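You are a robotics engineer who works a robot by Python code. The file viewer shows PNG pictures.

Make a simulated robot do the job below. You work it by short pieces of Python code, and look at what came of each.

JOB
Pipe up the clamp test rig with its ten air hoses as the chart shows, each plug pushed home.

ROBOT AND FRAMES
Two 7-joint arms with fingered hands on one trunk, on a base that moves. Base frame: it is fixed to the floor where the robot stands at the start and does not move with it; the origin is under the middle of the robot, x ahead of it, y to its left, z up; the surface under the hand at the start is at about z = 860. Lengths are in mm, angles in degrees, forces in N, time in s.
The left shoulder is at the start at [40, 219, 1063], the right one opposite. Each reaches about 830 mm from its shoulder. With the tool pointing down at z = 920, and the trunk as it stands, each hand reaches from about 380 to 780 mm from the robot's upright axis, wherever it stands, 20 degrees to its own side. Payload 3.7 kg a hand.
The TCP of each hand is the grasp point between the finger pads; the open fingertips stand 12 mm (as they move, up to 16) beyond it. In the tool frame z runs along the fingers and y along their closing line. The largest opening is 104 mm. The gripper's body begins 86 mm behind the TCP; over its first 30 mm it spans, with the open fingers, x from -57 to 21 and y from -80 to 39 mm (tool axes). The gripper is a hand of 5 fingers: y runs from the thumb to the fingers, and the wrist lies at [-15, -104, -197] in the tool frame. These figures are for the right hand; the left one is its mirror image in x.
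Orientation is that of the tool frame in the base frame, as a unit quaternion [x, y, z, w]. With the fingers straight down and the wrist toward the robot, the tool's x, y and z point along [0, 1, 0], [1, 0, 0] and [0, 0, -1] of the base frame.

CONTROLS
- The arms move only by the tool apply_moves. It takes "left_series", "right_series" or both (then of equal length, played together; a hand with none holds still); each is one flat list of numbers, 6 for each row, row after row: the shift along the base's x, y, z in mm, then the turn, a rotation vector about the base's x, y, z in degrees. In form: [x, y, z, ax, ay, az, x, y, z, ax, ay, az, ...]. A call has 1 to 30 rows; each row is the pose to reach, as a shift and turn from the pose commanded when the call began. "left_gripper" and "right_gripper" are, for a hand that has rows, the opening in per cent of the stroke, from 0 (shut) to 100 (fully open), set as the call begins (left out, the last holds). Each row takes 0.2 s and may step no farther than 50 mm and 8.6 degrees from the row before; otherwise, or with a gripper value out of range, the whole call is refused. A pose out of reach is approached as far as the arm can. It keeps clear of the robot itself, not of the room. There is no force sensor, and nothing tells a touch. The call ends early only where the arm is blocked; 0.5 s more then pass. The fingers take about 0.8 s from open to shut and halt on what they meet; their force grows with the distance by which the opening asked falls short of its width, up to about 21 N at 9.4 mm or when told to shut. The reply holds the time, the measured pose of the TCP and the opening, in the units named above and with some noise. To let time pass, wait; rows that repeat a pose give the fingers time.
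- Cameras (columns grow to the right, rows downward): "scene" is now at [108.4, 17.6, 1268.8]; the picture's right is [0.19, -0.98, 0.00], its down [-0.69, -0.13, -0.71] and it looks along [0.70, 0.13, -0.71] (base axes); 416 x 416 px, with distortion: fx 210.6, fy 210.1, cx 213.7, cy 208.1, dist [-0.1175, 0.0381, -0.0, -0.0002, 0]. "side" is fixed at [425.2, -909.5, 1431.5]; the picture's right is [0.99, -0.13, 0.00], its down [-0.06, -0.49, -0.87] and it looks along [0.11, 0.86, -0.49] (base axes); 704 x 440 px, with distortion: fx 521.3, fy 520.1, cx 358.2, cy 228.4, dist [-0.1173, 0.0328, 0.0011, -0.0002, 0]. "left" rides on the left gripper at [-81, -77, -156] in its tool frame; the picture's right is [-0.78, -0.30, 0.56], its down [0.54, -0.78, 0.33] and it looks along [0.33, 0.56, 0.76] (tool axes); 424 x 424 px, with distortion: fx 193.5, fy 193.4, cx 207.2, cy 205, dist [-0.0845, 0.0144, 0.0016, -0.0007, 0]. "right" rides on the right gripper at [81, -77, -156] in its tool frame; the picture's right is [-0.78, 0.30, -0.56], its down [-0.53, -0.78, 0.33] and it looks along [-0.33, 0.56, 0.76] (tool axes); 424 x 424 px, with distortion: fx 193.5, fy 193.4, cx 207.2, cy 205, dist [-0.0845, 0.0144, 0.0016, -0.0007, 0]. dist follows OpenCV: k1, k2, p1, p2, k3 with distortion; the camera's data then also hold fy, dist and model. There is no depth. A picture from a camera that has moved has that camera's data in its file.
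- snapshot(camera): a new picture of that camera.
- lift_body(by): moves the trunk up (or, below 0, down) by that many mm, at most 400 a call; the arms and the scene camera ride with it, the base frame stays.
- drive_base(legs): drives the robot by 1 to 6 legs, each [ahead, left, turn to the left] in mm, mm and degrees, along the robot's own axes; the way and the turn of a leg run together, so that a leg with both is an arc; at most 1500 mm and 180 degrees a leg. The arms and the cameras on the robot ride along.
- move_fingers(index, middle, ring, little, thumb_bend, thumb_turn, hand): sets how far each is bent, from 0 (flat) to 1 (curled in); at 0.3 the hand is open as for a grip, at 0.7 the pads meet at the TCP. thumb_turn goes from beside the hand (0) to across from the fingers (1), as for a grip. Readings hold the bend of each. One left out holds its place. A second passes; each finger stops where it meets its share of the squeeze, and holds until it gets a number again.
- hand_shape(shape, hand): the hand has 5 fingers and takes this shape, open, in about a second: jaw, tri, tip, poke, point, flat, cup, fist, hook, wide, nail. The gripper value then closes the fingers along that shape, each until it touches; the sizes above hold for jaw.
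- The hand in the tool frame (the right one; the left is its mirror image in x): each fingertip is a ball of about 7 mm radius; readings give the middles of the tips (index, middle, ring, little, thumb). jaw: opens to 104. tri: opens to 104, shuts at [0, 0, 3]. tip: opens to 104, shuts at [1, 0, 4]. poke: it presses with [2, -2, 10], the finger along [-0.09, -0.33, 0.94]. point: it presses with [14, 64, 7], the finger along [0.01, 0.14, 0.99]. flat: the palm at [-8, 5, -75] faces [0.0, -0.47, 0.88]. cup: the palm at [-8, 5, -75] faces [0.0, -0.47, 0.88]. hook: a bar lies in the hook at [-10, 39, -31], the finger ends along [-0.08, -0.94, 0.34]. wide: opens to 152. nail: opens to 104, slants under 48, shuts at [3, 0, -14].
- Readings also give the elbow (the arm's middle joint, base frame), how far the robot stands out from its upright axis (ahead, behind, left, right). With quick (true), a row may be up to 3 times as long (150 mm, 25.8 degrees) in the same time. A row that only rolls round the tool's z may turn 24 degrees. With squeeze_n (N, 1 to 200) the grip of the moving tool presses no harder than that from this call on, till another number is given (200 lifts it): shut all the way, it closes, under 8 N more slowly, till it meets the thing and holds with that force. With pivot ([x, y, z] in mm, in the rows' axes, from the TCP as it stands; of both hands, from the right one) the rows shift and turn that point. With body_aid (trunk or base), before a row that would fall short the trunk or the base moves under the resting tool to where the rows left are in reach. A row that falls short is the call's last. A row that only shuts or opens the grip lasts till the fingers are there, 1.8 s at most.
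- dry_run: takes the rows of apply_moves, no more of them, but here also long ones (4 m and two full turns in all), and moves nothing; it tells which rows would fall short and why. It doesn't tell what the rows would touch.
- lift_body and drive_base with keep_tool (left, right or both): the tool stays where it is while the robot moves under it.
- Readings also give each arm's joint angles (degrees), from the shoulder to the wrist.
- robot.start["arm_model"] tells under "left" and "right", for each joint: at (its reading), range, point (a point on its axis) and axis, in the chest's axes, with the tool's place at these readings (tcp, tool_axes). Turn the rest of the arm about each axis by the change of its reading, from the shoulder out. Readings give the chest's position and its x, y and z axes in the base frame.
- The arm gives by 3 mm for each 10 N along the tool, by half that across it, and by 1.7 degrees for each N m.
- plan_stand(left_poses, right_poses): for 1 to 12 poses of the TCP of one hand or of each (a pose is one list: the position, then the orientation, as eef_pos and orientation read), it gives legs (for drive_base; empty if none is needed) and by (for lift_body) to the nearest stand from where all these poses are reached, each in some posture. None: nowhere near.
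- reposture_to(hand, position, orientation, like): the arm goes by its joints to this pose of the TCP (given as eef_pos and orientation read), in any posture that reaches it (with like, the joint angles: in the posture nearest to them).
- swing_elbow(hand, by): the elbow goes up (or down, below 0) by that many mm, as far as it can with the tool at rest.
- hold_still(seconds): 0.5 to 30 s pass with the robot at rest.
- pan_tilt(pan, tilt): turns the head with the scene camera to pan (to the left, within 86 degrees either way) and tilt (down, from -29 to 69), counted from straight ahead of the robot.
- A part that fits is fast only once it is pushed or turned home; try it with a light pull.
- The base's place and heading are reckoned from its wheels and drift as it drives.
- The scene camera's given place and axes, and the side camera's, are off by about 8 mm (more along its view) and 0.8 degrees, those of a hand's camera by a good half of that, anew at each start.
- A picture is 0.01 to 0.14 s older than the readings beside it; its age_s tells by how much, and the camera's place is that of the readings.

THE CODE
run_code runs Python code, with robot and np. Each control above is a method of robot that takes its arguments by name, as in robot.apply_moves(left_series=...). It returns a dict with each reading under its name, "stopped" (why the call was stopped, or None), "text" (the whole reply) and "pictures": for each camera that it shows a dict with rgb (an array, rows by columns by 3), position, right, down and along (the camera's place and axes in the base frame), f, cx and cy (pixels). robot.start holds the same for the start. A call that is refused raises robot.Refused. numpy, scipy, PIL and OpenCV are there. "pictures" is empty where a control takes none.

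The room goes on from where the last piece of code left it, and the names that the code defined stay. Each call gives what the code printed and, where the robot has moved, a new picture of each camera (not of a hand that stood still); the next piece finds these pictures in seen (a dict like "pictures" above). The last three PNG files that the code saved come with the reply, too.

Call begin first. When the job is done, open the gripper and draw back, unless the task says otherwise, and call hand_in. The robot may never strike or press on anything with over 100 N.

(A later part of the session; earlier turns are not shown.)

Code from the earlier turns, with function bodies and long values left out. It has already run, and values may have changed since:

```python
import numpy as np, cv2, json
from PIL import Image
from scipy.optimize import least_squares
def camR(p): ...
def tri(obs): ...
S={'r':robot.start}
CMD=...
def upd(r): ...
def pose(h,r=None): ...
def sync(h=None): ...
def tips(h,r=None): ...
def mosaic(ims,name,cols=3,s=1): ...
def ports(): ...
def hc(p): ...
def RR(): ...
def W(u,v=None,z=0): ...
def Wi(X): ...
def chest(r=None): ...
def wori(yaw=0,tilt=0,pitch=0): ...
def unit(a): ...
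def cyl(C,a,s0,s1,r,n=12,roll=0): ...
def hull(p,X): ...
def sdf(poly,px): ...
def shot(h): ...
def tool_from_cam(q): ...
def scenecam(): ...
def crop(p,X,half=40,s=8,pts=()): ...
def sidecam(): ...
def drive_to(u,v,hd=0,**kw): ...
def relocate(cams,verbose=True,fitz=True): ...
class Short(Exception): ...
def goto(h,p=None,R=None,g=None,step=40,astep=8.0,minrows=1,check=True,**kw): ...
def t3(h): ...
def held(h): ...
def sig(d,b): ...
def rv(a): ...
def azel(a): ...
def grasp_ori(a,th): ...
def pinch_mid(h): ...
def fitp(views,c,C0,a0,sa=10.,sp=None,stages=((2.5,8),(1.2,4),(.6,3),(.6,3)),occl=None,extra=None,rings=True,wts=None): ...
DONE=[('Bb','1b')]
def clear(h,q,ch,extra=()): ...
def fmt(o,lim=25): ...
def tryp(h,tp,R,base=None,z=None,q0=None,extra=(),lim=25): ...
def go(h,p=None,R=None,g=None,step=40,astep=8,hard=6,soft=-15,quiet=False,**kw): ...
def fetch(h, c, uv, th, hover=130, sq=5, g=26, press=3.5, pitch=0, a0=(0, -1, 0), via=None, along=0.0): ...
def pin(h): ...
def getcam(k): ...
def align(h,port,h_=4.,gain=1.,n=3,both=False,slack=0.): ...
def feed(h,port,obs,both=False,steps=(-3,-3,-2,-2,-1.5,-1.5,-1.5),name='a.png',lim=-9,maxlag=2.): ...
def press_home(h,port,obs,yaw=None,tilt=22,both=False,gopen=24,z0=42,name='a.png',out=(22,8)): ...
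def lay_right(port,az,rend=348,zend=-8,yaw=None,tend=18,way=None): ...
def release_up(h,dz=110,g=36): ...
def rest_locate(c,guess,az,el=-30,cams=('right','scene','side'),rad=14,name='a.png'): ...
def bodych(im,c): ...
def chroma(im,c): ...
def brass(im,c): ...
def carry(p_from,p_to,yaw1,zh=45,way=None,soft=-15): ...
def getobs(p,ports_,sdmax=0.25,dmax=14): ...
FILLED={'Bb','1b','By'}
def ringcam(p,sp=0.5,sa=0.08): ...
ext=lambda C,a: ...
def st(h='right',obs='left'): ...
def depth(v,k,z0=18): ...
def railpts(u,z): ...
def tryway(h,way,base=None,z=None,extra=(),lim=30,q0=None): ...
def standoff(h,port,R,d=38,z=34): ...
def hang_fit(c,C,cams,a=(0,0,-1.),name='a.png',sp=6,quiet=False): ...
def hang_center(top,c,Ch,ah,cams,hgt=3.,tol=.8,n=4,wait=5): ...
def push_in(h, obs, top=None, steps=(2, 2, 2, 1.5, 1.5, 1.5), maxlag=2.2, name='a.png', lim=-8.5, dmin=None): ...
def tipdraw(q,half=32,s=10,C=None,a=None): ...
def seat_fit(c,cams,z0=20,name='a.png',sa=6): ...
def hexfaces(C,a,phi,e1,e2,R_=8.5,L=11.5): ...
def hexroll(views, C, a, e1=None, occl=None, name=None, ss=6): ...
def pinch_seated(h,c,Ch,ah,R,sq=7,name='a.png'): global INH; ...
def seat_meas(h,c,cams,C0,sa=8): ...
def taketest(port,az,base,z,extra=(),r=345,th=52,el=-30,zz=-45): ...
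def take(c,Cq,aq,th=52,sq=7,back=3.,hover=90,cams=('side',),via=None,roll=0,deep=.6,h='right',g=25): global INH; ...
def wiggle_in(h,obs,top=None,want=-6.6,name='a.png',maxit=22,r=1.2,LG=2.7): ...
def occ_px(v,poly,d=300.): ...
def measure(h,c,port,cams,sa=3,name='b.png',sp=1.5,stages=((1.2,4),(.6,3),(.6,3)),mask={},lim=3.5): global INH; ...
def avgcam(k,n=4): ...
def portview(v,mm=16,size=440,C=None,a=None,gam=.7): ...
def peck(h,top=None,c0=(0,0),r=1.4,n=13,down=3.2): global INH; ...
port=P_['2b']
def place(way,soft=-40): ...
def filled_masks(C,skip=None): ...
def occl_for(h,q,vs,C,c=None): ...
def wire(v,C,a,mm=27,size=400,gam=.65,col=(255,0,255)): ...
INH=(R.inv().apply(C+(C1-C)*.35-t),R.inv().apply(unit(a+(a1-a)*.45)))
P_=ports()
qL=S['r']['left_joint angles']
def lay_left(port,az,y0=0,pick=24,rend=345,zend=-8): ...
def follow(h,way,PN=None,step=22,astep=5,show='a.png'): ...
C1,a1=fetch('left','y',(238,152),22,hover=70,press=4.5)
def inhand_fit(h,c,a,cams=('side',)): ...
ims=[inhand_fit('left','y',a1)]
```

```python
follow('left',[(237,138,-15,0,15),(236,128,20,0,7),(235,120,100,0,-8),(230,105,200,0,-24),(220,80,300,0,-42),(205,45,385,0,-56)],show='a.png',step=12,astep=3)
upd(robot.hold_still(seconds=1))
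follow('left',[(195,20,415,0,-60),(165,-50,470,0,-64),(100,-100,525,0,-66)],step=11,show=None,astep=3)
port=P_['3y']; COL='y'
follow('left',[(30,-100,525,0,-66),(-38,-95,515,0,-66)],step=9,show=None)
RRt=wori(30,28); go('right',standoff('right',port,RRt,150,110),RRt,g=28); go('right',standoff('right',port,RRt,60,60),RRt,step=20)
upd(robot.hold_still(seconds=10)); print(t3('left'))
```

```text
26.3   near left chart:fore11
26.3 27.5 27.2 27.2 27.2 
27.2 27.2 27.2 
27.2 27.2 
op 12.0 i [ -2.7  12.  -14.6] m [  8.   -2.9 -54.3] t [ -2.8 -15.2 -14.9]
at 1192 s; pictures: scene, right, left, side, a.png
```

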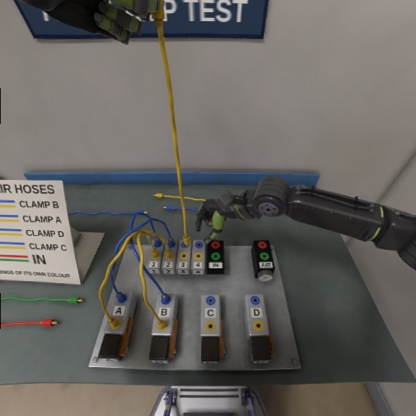

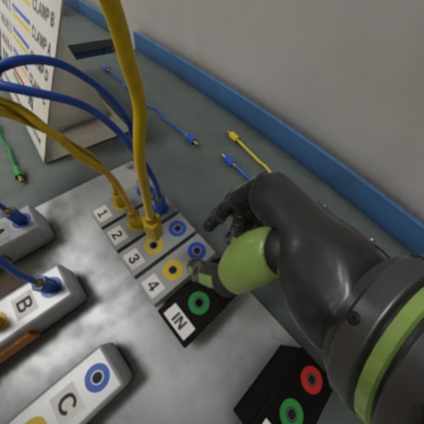

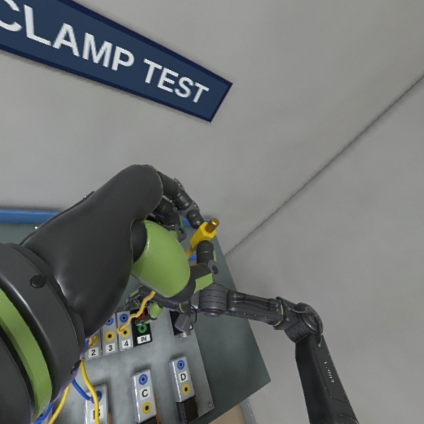

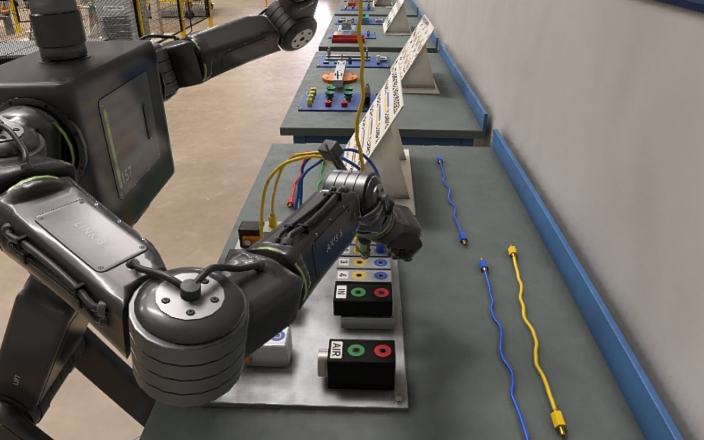

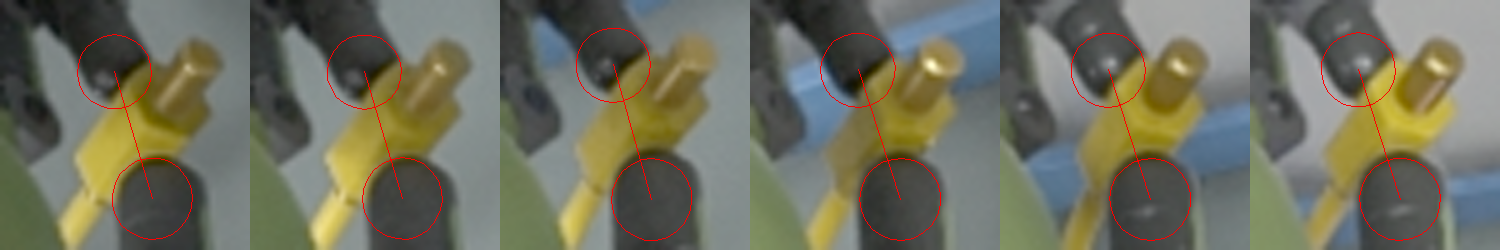

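```python
v1=getcam('right'); vs_=getcam('scene')
X,e=tri([(v1,(152,226)),(vs_,(185,238))]); print(Wi(X),e)
R2=wori(65,40); go('right',standoff('right',port,R2,75,40),R2,step=25); upd(robot.hold_still(seconds=2))
def multi_fit(c,C,vs,a=(0,0,-1.),name='a.png',sp=8,sa=3):
    occ=[[X for k,X in filled_masks(C) if (((X-v['position'])@camR(v))[:,2].min()>25) and (k[-1]==c or np.linalg.norm((X.mean(0)-v['position'])[:2])<np.linalg.norm((C-v['position'])[:2]))] for v in vs]
    C1,a1,e=fitp(vs,c,C,a,sa=sa,sp=np.array([sp,sp,sp]),occl=occ)
    print('tip-port',rv(C1+24*a1-port),'lean',rv(a1)[:2]*57.3,round(e,3),[(v.get('fit') or [0])[0] for v in vs])
    if name: mosaic([wire(v,C1,a1,size=300) for v in vs],name,len(vs))
    return C1,a1
v2=getcam('right'); vd=getcam('side')
Ch,ah=multi_fit('y',X,[v1,v2,getcam('scene')])
ph=hexroll([v1,v2],Ch,ah,name='b.png')
Image.fromarray(wire(vd,Ch,ah,60,300)).save('c.png')
```

```text
[-38.6 -93.   79.9] [2.3 2.3]
tip-port [ -1.1 -12.8  53.2] lean [ 0.6 -1. ] 0.154 [5, 6, 11]
flat at -18.0 [(-21.0, 5.3), (24.0, 16.9)]
at 1196 s; pictures: scene, right, side, a.png, b.png, c.png
```

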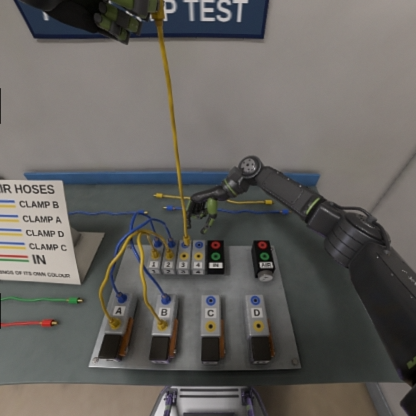

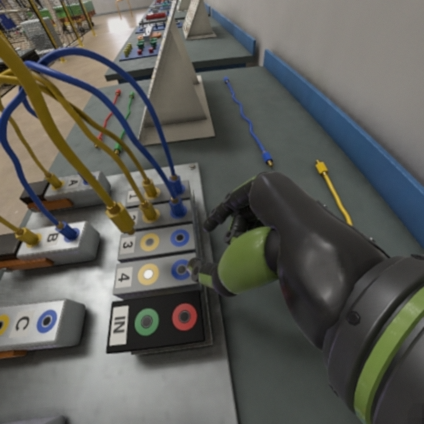

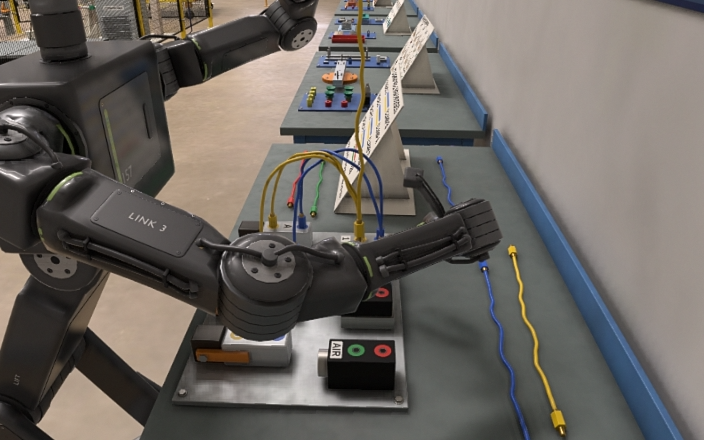

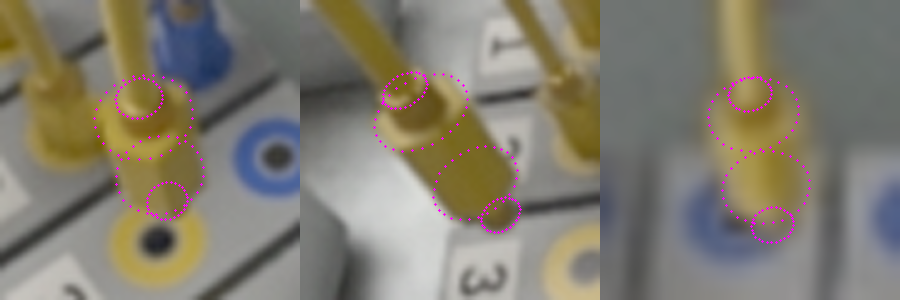

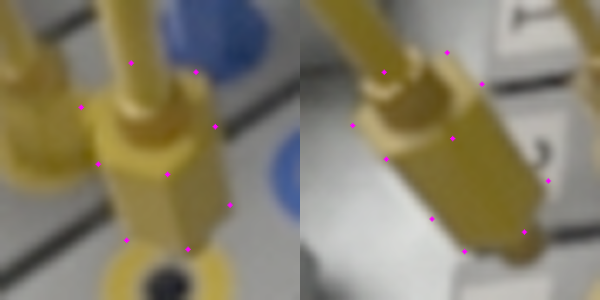

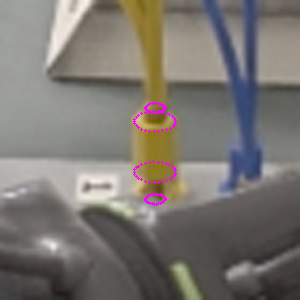

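```python
RRt=wori(39,28)
go('right',standoff('right',Ch,RRt,40,8),RRt,step=20); upd(robot.hold_still(seconds=.5))
v3=getcam('right'); Ch,ah=multi_fit('y',Ch,[v3,v1,v2,getcam('scene')],sp=3,name=None)
pinch_seated('right','y',Ch,ah,RRt,sq=8,name='a.png')
INH[0][1]=pinch_mid('right')[1]
print(align('right',port,14,.8,both=True)); INH0=(INH[0].copy(),INH[1].copy())
q=getcam('right'); t,R=tool_from_cam(q); C=t+R.apply(INH[0]); a=R.apply(INH[1])
mosaic([wire(v,C,a,size=330) for v in(q,getcam('scene'),getcam('side'))],'b.png',3); print(rv(C+24*a-port),q.get('fit',[0])[0])
```

```text
tip-port [ -1.1 -12.9  53.4] lean [ 0.2 -0.8] 0.157 [6, 5, 6, 9]
resid [ 0.1 -0.2 -0.5]
op 8.5 i [ 0.9 11.1  4.1] m [ -7.6  -3.5 -57.8] t [  0.  -13.8   2.9]
tips [ 7.7 -6.1 79.6] [-10.8 -22.8  80.3] d 24.9
[-0.3  0.1  0.2]
[ 0.4 -0.2 13.8] 3
at 1204 s; pictures: scene, right, left, side, a.png, b.png
```

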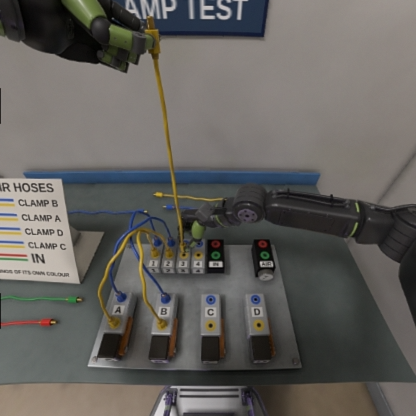

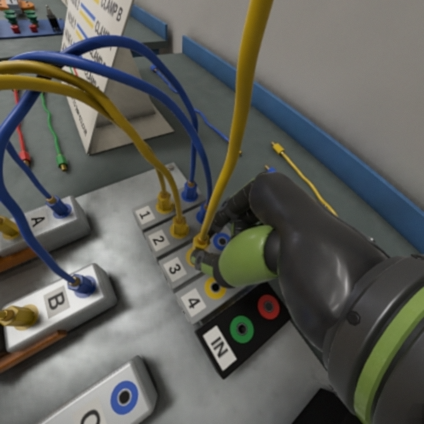

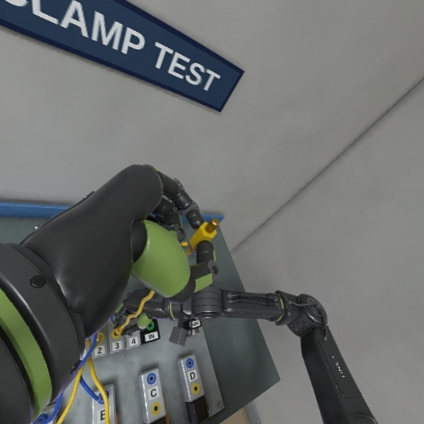

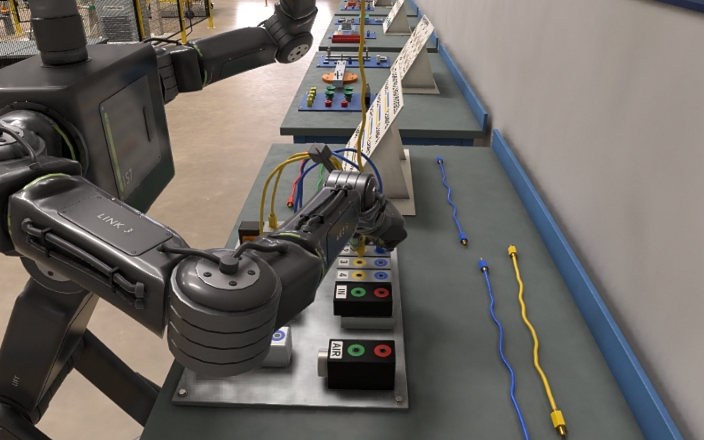

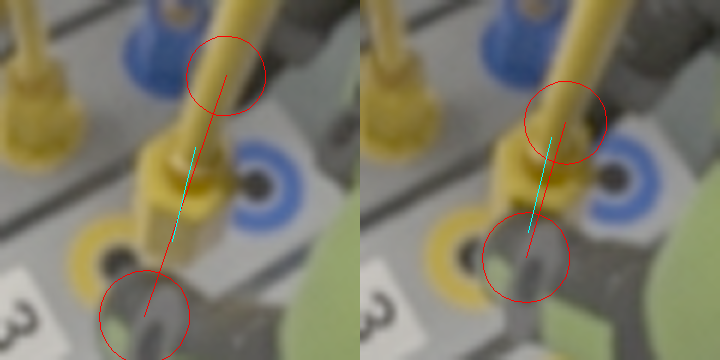

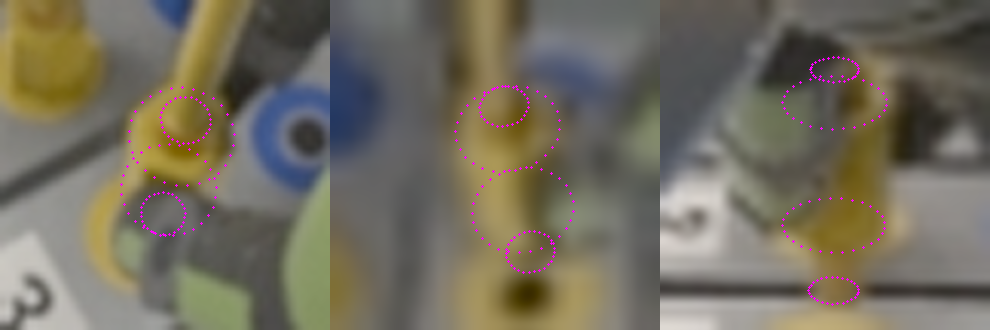

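```python
print(align('right',port,3,0,both=True,slack=.5))
ok=peck('right','left')
if ok:
    res=wiggle_in('right',('side',),top='left',name='b.png'); print(res)
    if res[0]<-5.8 and res[2]>22: press_home('right',port,'side',yaw=35,tilt=26,both=True,gopen=23)
print(t3('left'))
```

```text
[-0.2  0.3 -0.3]
peck IN [-0.3  0. ]->[-0.9 -0.2 -1.9] d24
in: [-0.5 -0.3 -3.1] l0.8 d25.2 | [-0.1 -0.7 -5.7] l0.1 d25.2 | [-0.5  0.2 -6.6] l1.2 d25.2 | [ 0.1 -0.  -7.1] l2.2 d25.2
(-7.1, 2.2, 25.2)
press [(42.0, 2.9), (41.4, 5.3), (39.9, 6.8), (39.6, 8.5), (35.9, 6.7), (35.4, 8.3), (34.9, 9.7)] op 0.2 i [2.4 7.  4.8] m [ -8.1  -5.1 -54.9] t [ 1.2 -9.3  4.8]
op 12.0 i [ -2.7  12.  -14.6] m [  8.   -2.9 -54.3] t [ -3.8 -15.4 -15.4]
at 1226 s; pictures: scene, right, left, side, b.png, a.png
```

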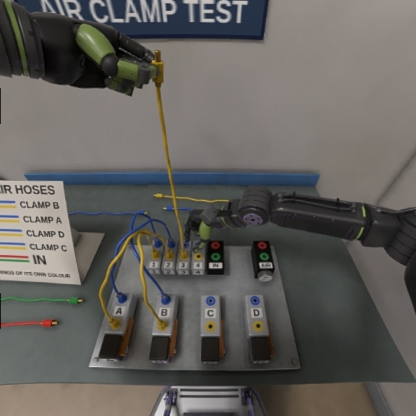

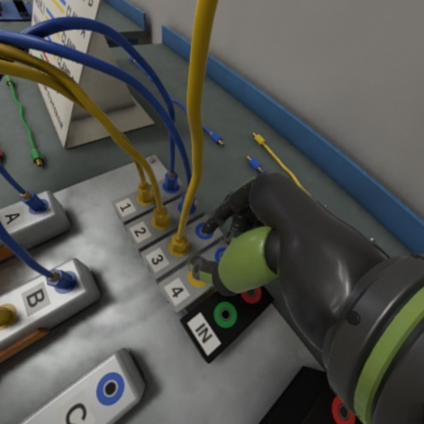

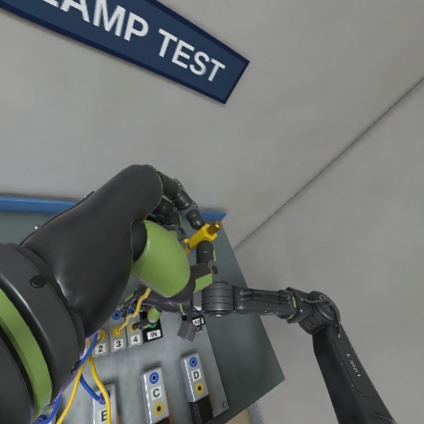

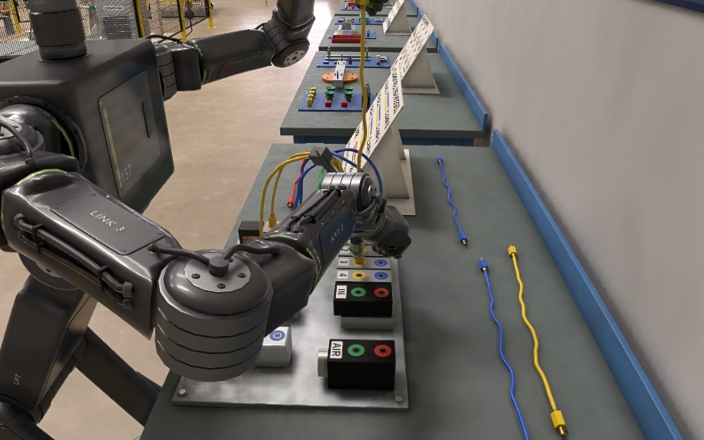

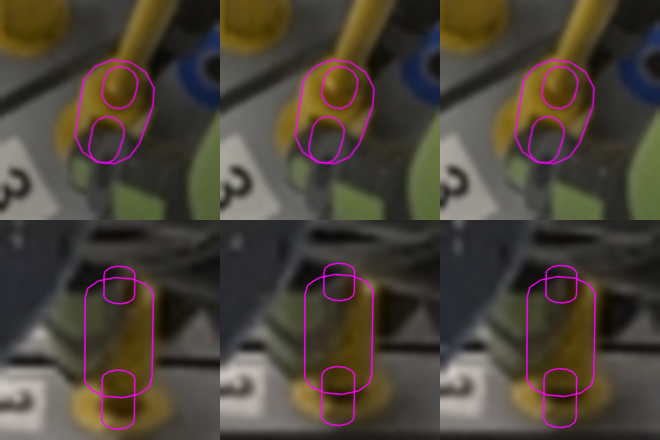

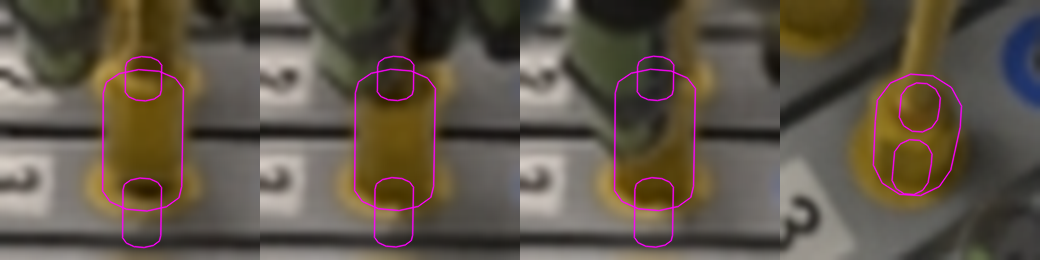

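```python
FILLED.add('3y')
go('right',CMD['right'][0]+RR().apply([50,-70,40]),soft=-40); go('right',W(-60,-400,130),wori(20,20)); go('right',W(-175,-490,120),wori(10,15))
way=lay_left(port,-92,pick=22)
follow('left',way[:1],show=None,step=14,astep=3)
drive_to(-500,-255,-20,keep_tool='left'); print(t3('left'),Wi(pin('left')),chest()[0],Wi(pose('right')[0]),Wi(S['r']['right_elbow']))
relocate([scenecam(),hc(shot('right')),sidecam()])
follow('left',way[1:],step=16,astep=3)
```

```text
26.8 
base [-502.1 -257.4  -19.9]
op 11.8 i [ -3.6  11.4 -14.3] m [  8.   -2.9 -54.3] t [ -3.8 -15.4 -15.4] [ -41.4 -148.2  422.2] [  57.5 -244.6 1225.8] [-340.1 -676.8  119.2] [-747.7 -718.9  321.3]
relocate [10, 0, 11] [-0.5  0.2  0.  -0. ] 8.7
relocate [10, 0, 11] [ 0. -0. -0.  0.] 8.6
26.8 26.8 26.8 26.8 26.8 26.8 26.8
at 1249 s; pictures: scene, right, left, side, a.png
```

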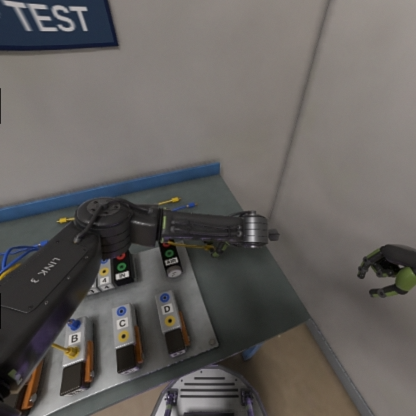

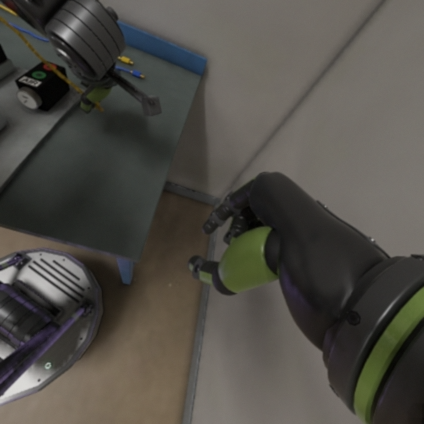

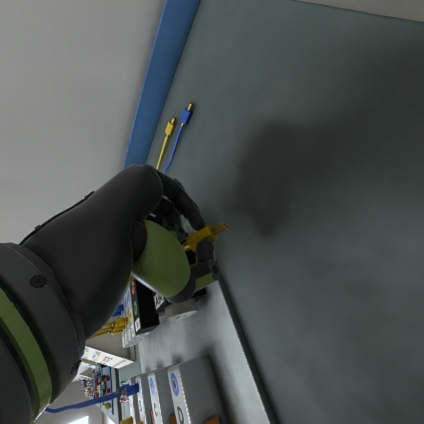

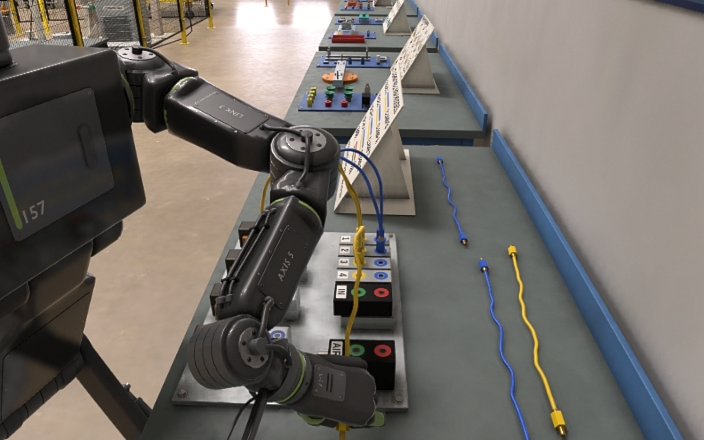

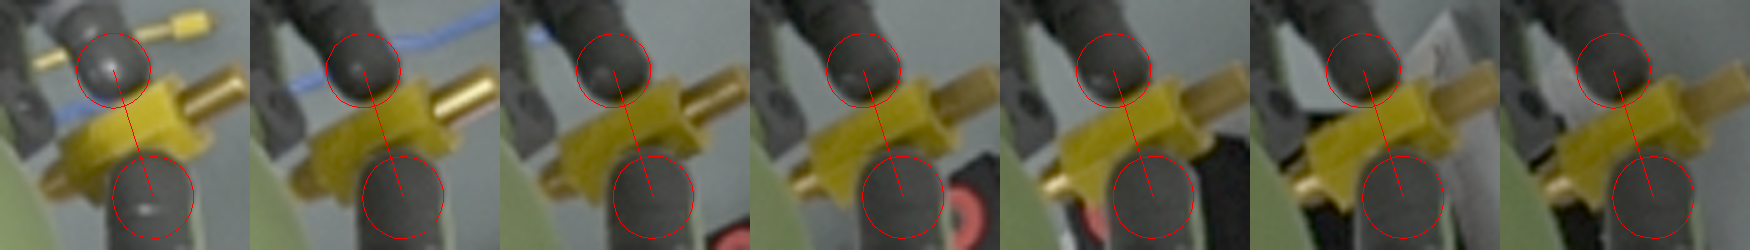

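```python
release_up('left',dz=130)
go('left',W(-120,-250,260),wori(-25,0))
upd(robot.hand_shape(shape='tip',hand='left')); goto('left',g=15,minrows=2)
b=(-690,-200,0)
for y in(-25,-10,10): print(y,tryp('right',P_['Dy']+[0,0,19],wori(y,38),base=b,z=1160,lim=40),'|',tryp('right',P_['Db']+[0,0,19],wori(y+20,38),base=b,z=1160,lim=40,extra=[('Dy','3y')]))
print(taketest(port,-92,b,1160,r=358,el=-25,zz=-52))
for tp,R in[(W(-200,-150,70),wori(-30,-10,22)),(W(-230,-160,70),wori(-10,-15,22)),(W(-270,-180,60),wori(0,-20,22))]:
    print(tryp('left',tp,R,base=b,z=1160,lim=50,q0=qL),Wi(tp+R.apply([-81,-77,-156])))
go('left',W(-200,-160,290),wori(-25,-10))
drive_to(*b); print(Wi(pose('left')[0]),Wi(pose('right')[0]))
upd(robot.lift_body(by=1165-chest()[0][2])); sync()
relocate([scenecam(),hc(shot('right')),hc(shot('left')),sidecam()])
go('right',W(-200,-470,130),wori(0,-5),g=25); go('right',W(-50,-470,70),wori(-2,-15))
```

```text
-25 clear j4=128 | Dy3y:thumb20 blk:knuck37 j4=108
-10 clear j4=124 | blk:knuck22 Dy3y:thumb32 j4=100
10 blk:knuck34 j4=114 | blk:knuck9 j4=85
table:thumb40 j4=73
By1y:palmB26 Bb1b:palmB48 j4=121 [-342.6 -128.5  196.6]
By1y:palmB45 j4=132 [-370.2 -173.7  200.3]
clear j4=139 [-406.7 -202.8  192.8]
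Traceback (most recent call last):
  File "code177", line 9, in <module>
    go('left',W(-200,-160,290),wori(-25,-10))
    ~~^^^^^^^^^^^^^^^^^^^^^^^^^^^^^^^^^^^^^^^
  File "code70", line 14, in go
    r=goto(h,p,R,g=g,step=step,astep=astep,**kw)
  File "code35", line 7, in goto
    if 'every row' not in t: raise Short(t.split(h+' fingertips')[0])
                             ^^^^^^^^^^^^^^^^^^^^^^^^^^^^^^^^^^^^^^^^
Short: left hand would fall short: row 1 (row 1: joint 4 at its end (1 is at the shoulder); short by 73.0 mm and 6.0 degrees; the last pose is in reach with the trunk moved by -50.0 mm; with body_aid the robot looks for a place from which the rows are in reach)
at 1258 s; pictures: scene, left, side
```

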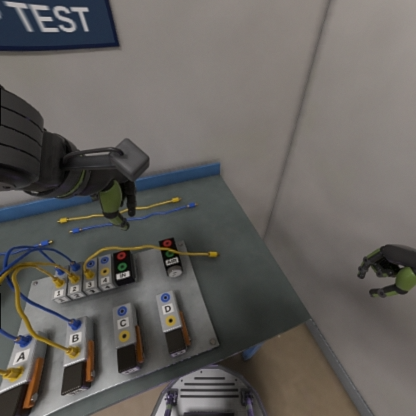

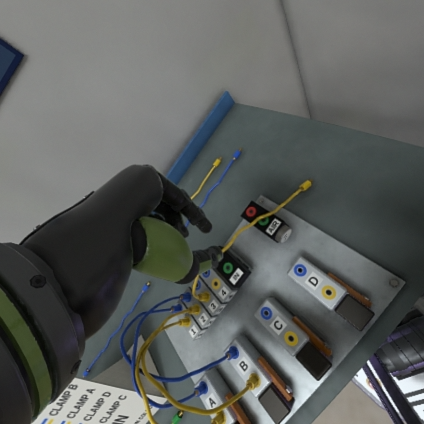

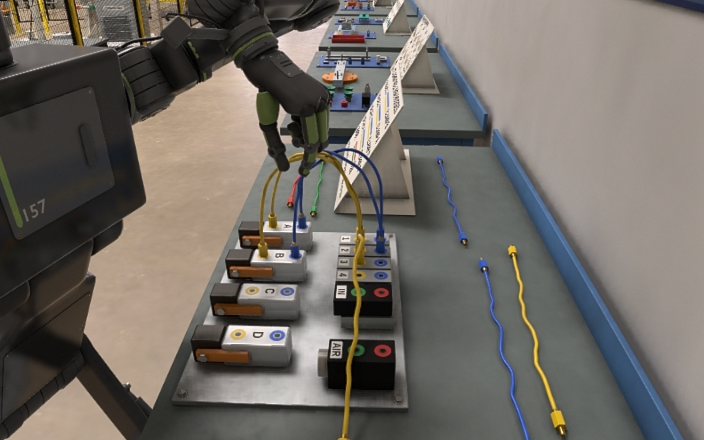

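```python
drive_to(*b); print(Wi(pose('left')[0]),Wi(pose('right')[0]))
upd(robot.lift_body(by=1175-chest()[0][2])); sync()
relocate([scenecam(),hc(shot('right')),hc(shot('left')),sidecam()])
go('right',W(-200,-490,130),wori(0,-5),g=25); go('right',W(-55,-480,50),wori(-2,-15))
go('left',W(-260,-190,160),wori(-20,-15,15))
vr=getcam('right'); vl=getcam('left'); vs_=getcam('scene')
mosaic([crop(v,W(-58,-445,-50),35,5,[W(-58,-445,-50)]) for v in (vr,vs_,vl)],'b.png',3)
Cq,aq,vs=rest_locate('y',W(-58,-445,-50),-94,el=-25,cams=('right','scene','left'),rad=7)
ph=hexroll(vs,Cq,aq,e1=np.cross([0,0,1],aq),name='c.png')
```

```text
base [-688.2 -201.4   -0.1]
[-332.8  -63.1  258.3] [-393.2 -539.6  119.7]
relocate [5, 0, 5, 8] [ 1.4  0.4 -0.2 -0. ] 3.7
relocate [5, 0, 5, 8] [-0.  0. -0.  0.] 3.7
rest [ -51.8 -432.1  -49.9] (np.float64(-93.0), np.float64(-26.6)) [1.3 0.8 1. ] 0.116
flat at -6.0 [(-3.0, 8.9), (24.0, 1.1), (-24.0, 2.9)]
at 1267 s; pictures: scene, right, left, side, b.png, a.png, c.png
```

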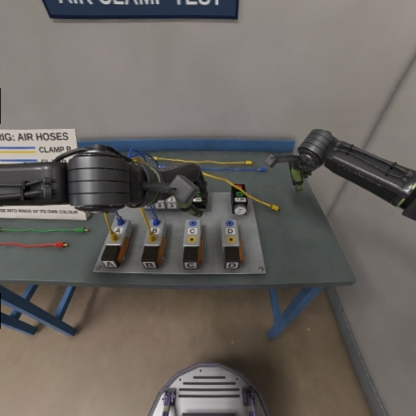

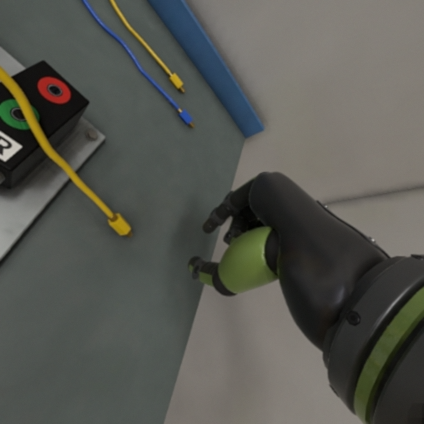

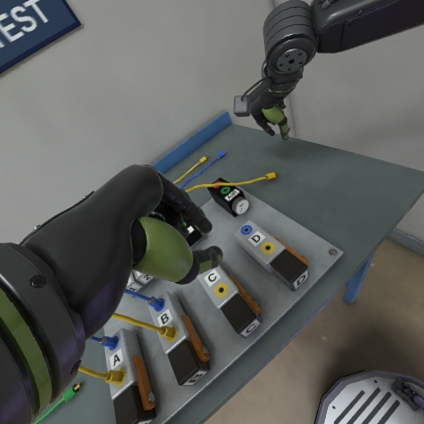

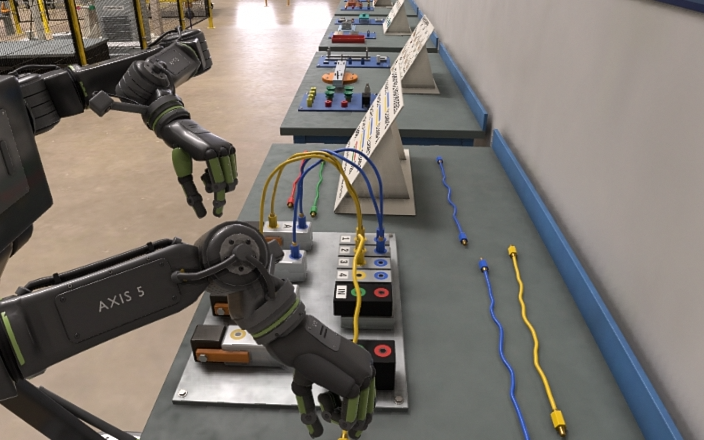

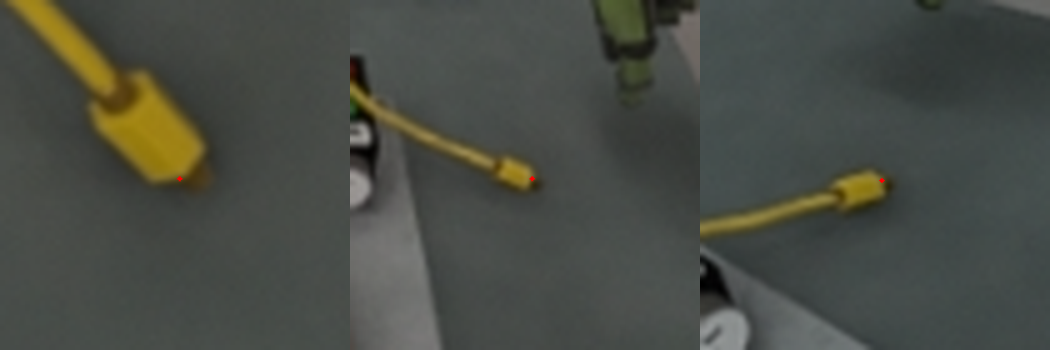

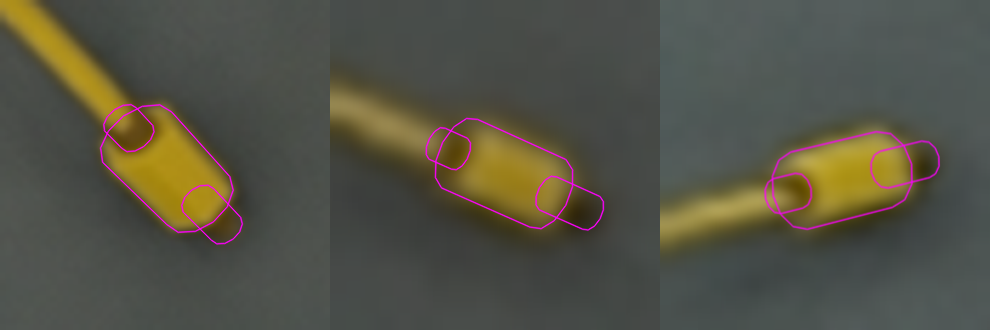

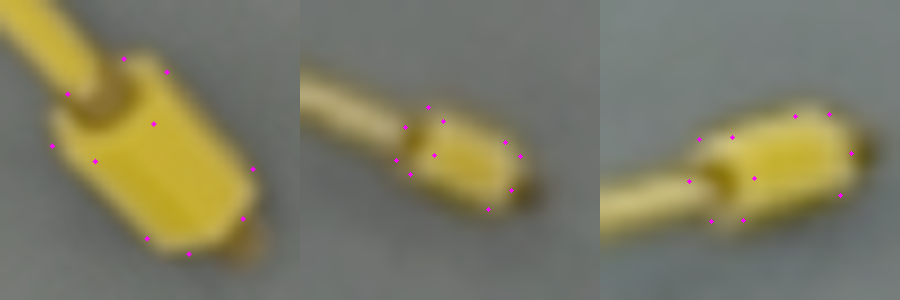

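```python
def hexsil(p,c,C,a,e1=None,occl=()):
    e1=RR().apply([1,0,0]) if e1 is None else e1; e1=unit(e1-a*(e1@a)); e2=np.cross(-a,e1); ph=np.arange(-30,30,5.)
    hb=hull(p,cyl(C,a,-11.6,11.6,8.7,12)); lo=np.floor(hb.min(0)-4).astype(int); hi=np.ceil(hb.max(0)+4).astype(int)
    yy,xx=np.mgrid[lo[1]:hi[1]+1,lo[0]:hi[0]+1]; px=np.c_[xx.ravel(),yy.ravel()].astype(float); s=bodych(p['rgb'][yy,xx].reshape(-1,3),c); db=sdf(hb,px)
    ok=(np.abs(db+.5)<3)&(sdf(hull(p,cyl(C,a,-50,-11,4.3,8)),px)>.8)&(sdf(hull(p,cyl(C,a,11.5,24,4.2,8)),px)>.8)
    for X in occl: ok&=sdf(hull(p,X),px)>0
    fg=np.percentile(s[db<-2],40); bg=np.percentile(s[(db>1.5)&ok],40); al=np.clip((s-bg)/(fg-bg),0,1)[ok]; P=px[ok]; r=[]
    for f in ph:
        V=np.vstack([F for F,n in hexfaces(C,a,f,e1,e2)[:2]]); H=hull(p,V); m=H.mean(0)
        g=lambda x:sig(sdf(m+(H-m)*(1+x[3]*.02)+x[:2],P)-x[2]*.3,.55)-al
        s_=least_squares(lambda x:np.r_[g(x),x[2:]*.2],np.zeros(4)); r.append(np.mean(s_.fun**2))
    r=np.array(r); print('outline: flat at',ph[r.argmin()],'ratio',(r.max()/r.min()).round(2),np.round(r/r.min(),1).tolist()); return ph[r.argmin()]
e1=np.cross([0,0,1],aq)
hexsil(vs[0],'y',Cq,aq,e1)
go('right',Cq+[0,0,35]+grasp_ori(aq,60).apply([0,0,-10]),grasp_ori(aq,60),step=25)
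v2=getcam('right'); Cq,aq,e=fitp([v2]+vs,'y',Cq,aq,sa=3); print(Wi(Cq),azel(aq))
hexsil(v2,'y',Cq,aq,e1); hexroll([v2],Cq,aq,e1=e1,name='a.png')
```

```text
outline: flat at 25.0 ratio 1.24 [1.0, 1.2, 1.2, 1.2, 1.2, 1.2, 1.2, 1.2, 1.2, 1.1, 1.0, 1.0]
[ -51.4 -432.1  -50.6] (np.float64(-93.8), np.float64(-25.0))
outline: flat at 20.0 ratio 2.05 [1.2, 1.3, 1.5, 1.7, 1.9, 2.0, 2.0, 1.7, 1.4, 1.1, 1.0, 1.0]
flat at 21.0 [(21.0, 15.8)]
at 1269 s; pictures: scene, right, side, a.png
```

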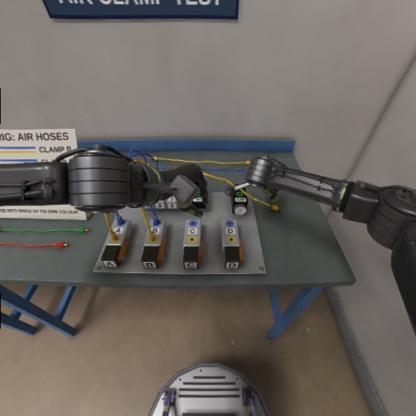

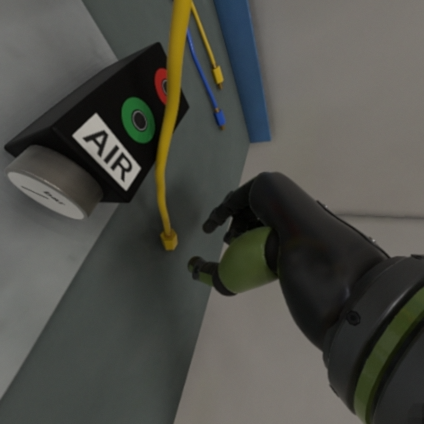

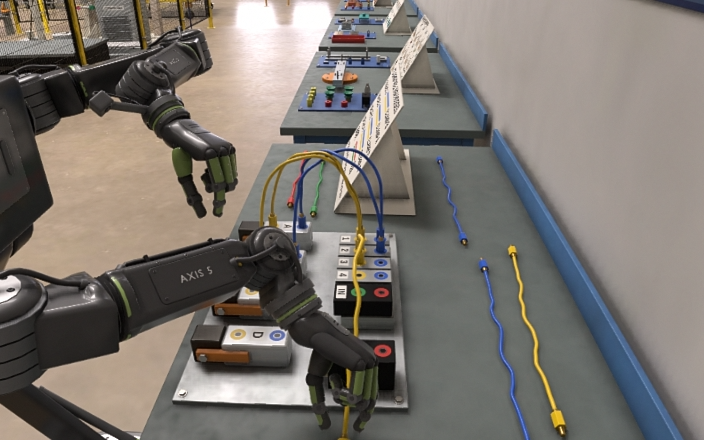

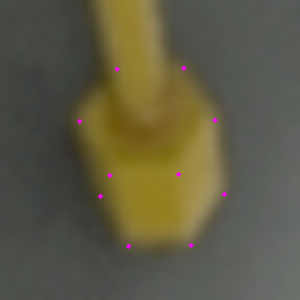

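```python
COL='y'
take('y',Cq,aq,th=52,cams=(v2,vs[0],vs[1],vs[2]),roll=20,g=23,back=3.5,hover=0,sq=8)
P_=ports(); port=P_['Dy']
if held('right'):
    ims=carry(P_['3y'],port,-18,soft=-40,way=[(.12,0,20,.15,0),(.4,.2,55,.4,.25),(.65,.5,65,.65,.55),(.88,.85,55,.88,.9),(1,1,38,1,1)])
    go('left',W(-225,-165,75),wori(-15,-15,22))
    print(align('right',port,12,0)); INH0=(INH[0].copy(),INH[1].copy())
    measure('right','y',port,('left','right','scene'),sa=4,sp=2,stages=((1.5,5),(1.,4),(.6,3),(.6,3)))
```

```text
refit [ 0.3 -0.1 -0.3] (np.float64(-94.1), np.float64(-25.0)) 0.123 0
resid (tool) [-0.1  0.3 -0.3]
op 10.9 i [ 2.3 11.   3.8] m [ -7.8  -3.  -57.6] t [ -0.3 -13.7   3.6]
op 10.9 i [ 2.3 11.   3.8] m [ -7.8  -3.  -57.6] t [ -0.3 -13.7   3.6]
INH (array([-1.8, -1.3,  5.8]), array([-0.6,  0. ,  0.8]))
23.9 23.9 23.9 24.7 24.7 [-0.2  0.4  0.1]
meas tip-port [-1.2 -0.5 12. ] lean [-4.   0.2] moved [ 0.1 -0.2  0. ] was tip [ 0.4 -0.4 11.9] e 0.102 [2, 3, 2]
at 1284 s; pictures: scene, right, left, side, a.png, b.png
```

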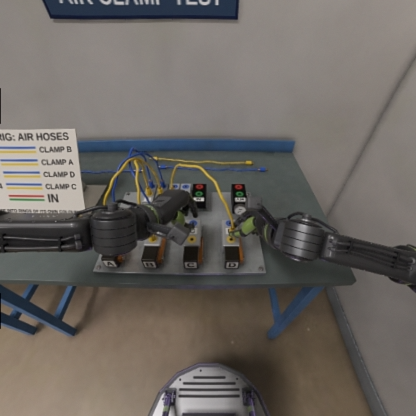

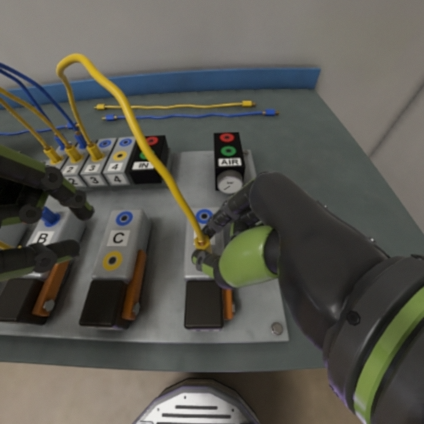

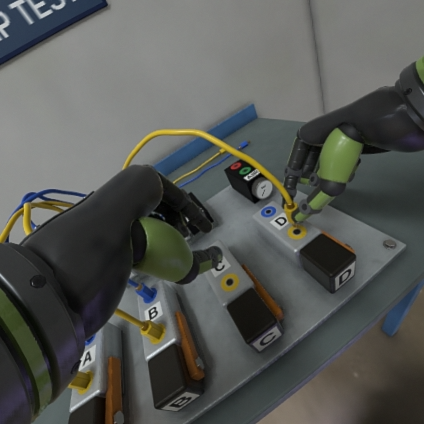

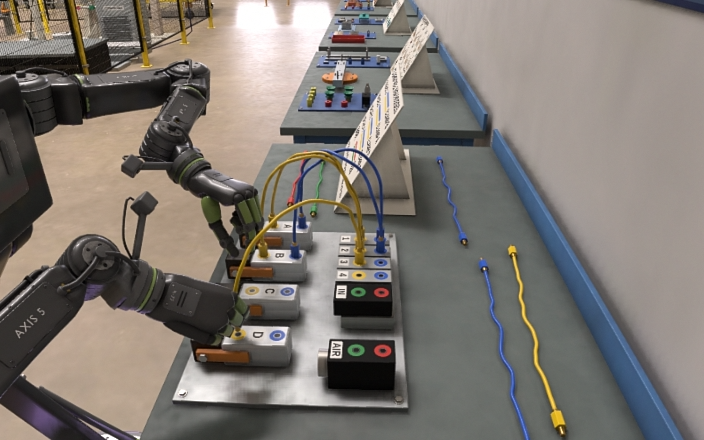

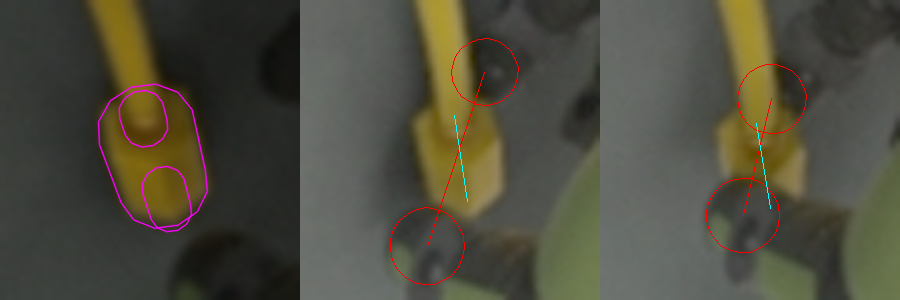

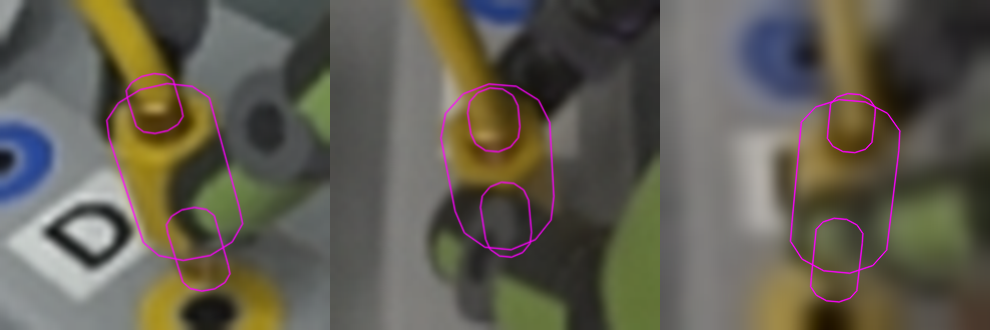

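```python
print(align('right',port,7,.7))
measure('right','y',port,('left','right','side'),sa=3,sp=1.2,name='c.png')
print(align('right',port,3,.5))
ok=peck('right',None)
if ok:
    res=wiggle_in('right',('side',),name='b.png'); print(res)
    if res[0]<-5.8 and res[2]>22: press_home('right',port,'side',yaw=-10,tilt=26,gopen=23)
```

```text
[ 0.3 -0.2  0.6]
REJECTED tip-port [-5.7  1.1  5.5] lean [-10.9   1.6] moved [-1.4  0.3 -1.3] was tip [-0.2  0.2  6.4] e 0.327 [2, 4, 10]
[ 0.1 -0.2 -0.7]
peck IN [ 0.4 -0.1]->[ 0.5 -0.2  1.1] d25 | [-0.2  1.5]->[-0.5  1.6 -1.5] d25
in: [ 0.2  0.4 -2.5] l1.0 d25.2 | [ 0.7  0.5 -4.9] l0.3 d25.2 | [ 0.2  0.7 -5.9] l1.3 d25.2 | [ 0.   0.1 -5.9] l2.7 d25.2 | [ 0.   0.1 -6. ] l2.6 d25.2 | [-0.1  0.2 -6. ] l2.6 d25.2 | [ 0.4  0.4 -6.3] l2.5 d25.2 | [-0.4 -0.3 -6.2] l2.8 d25.2 | [-0.4 -0.4 -6.1] l2.8 d25.3 | [-0.2 -0.2 -6.1] l2.7 d25.3 | [ 0.2 -0.3 -6.4] l2.4 d25.3 | [ 0.1 -0.3 -6.2] l2.9 d25.3
(-6.2, 2.9, 25.3)
press [(42.5, 3.3), (42.0, 5.9), (40.5, 7.4), (40.0, 8.9), (36.1, 7.0), (36.0, 8.9), (35.7, 10.6)] op 0.0 i [2.1 6.6 4.7] m [ -8.2  -3.7 -55.1] t [  1.5 -11.2   3.8]
at 1312 s; pictures: scene, right, side, c.png, b.png, a.png
```

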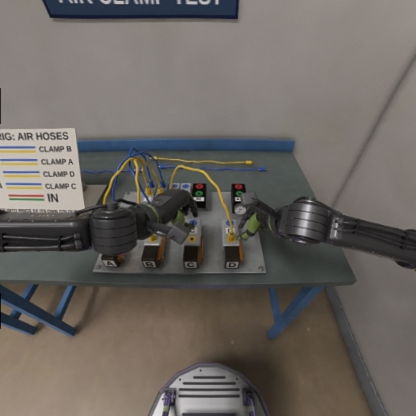

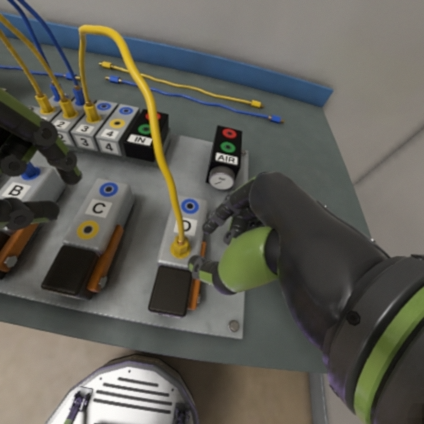

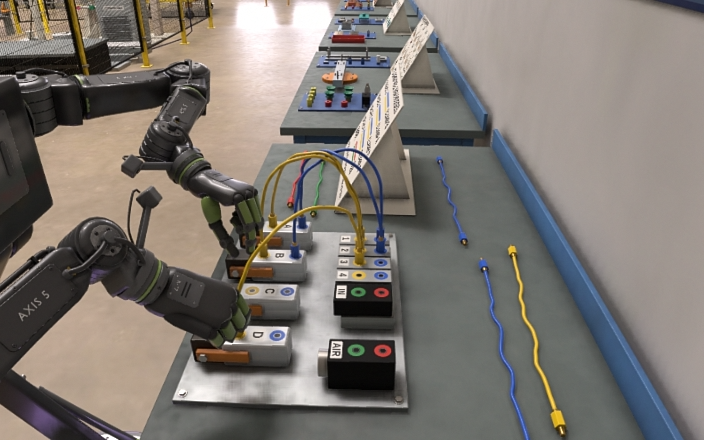

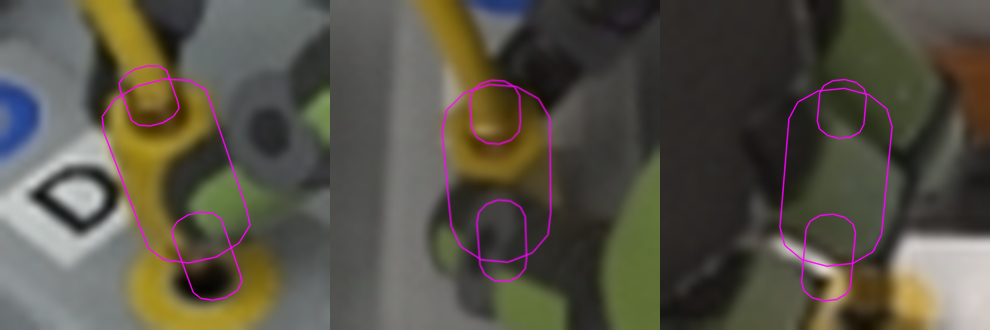

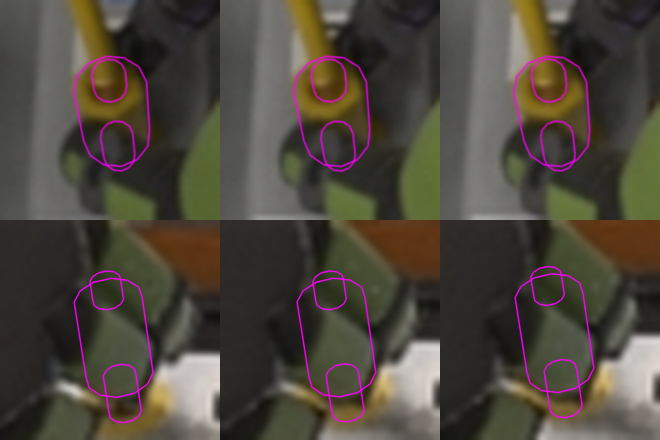

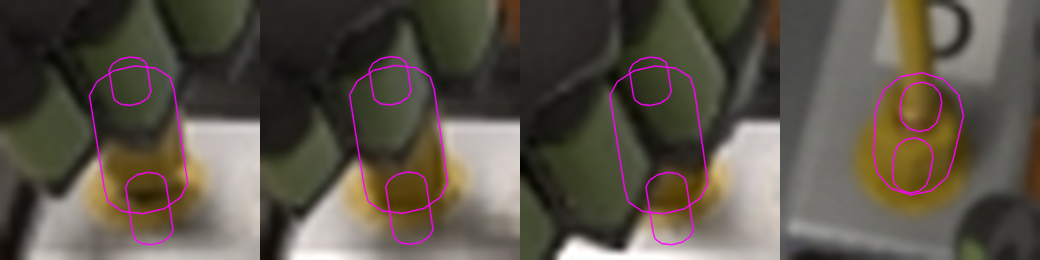

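```python
FILLED.add('Dy'); DONE.append(('Dy','3y'))
go('right',CMD['right'][0]+RR().apply([-10,-90,50]),soft=-40); go('right',W(-300,-540,130),wori(10,15))
go('left',W(-290,-150,170),wori(-15,-15,10)); go('left',W(-300,60,270),wori(0,0))
upd(robot.hand_shape(shape='nail',hand='left')); sync('left')
upd(robot.lift_body(by=1215-chest()[0][2])); sync()
drive_to(-472,-150,0)
relocate([scenecam(),hc(shot('left')),hc(shot('right')),sidecam()])
print(Wi(pose('left')[0]),Wi(pose('right')[0]),chest()[0])
go('left',W(150,100,210),wori(0,15),g=26)
C1,a1=fetch('left','b',(181,105),16,hover=90,press=4.5)
if held('left'):
    ims=[inhand_fit('left','b',a1)]; upd(robot.hold_still(seconds=1.5)); ims.append(inhand_fit('left','b',a1)); mosaic(ims,'b.png',2)
```

```text
base [-474.8 -153.8   -0.4]
relocate [5, 3, 6, 7] [-3.6  1.9 -0.1  0.2] 10.6
relocate [5, 3, 6, 7] [-0. -0.  0.  0.] 10.6
[-78.  106.9 307.9] [ -84.6 -490.8  167.3] [ 102.3 -140.4 1215.2]
plug [180.4 105.6 -57. ] (np.float64(-90.1), np.float64(0.0)) [-1.  -1.9 -0. ] 0.154
down [-0.9  0.2  1.7] -1.9
op 13.6 i [ -3.5  12.9 -14.2] m [  7.6  -2.8 -53.3] t [ -2.9 -15.3 -14.7]
op 13.3 i [ -3.5  12.9 -14.2] m [  7.8  -2.5 -54.2] t [ -2.9 -15.3 -14.7]
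plug - pinch [-3.2  1.7  4.8] (np.float64(-106.3), np.float64(22.3)) d 28.2 0.28
plug - pinch [-4.7 -1.2  5.6] (np.float64(-102.7), np.float64(19.7)) d 28.2 0.25
at 1337 s; pictures: scene, right, left, side, a.png, b.png
```

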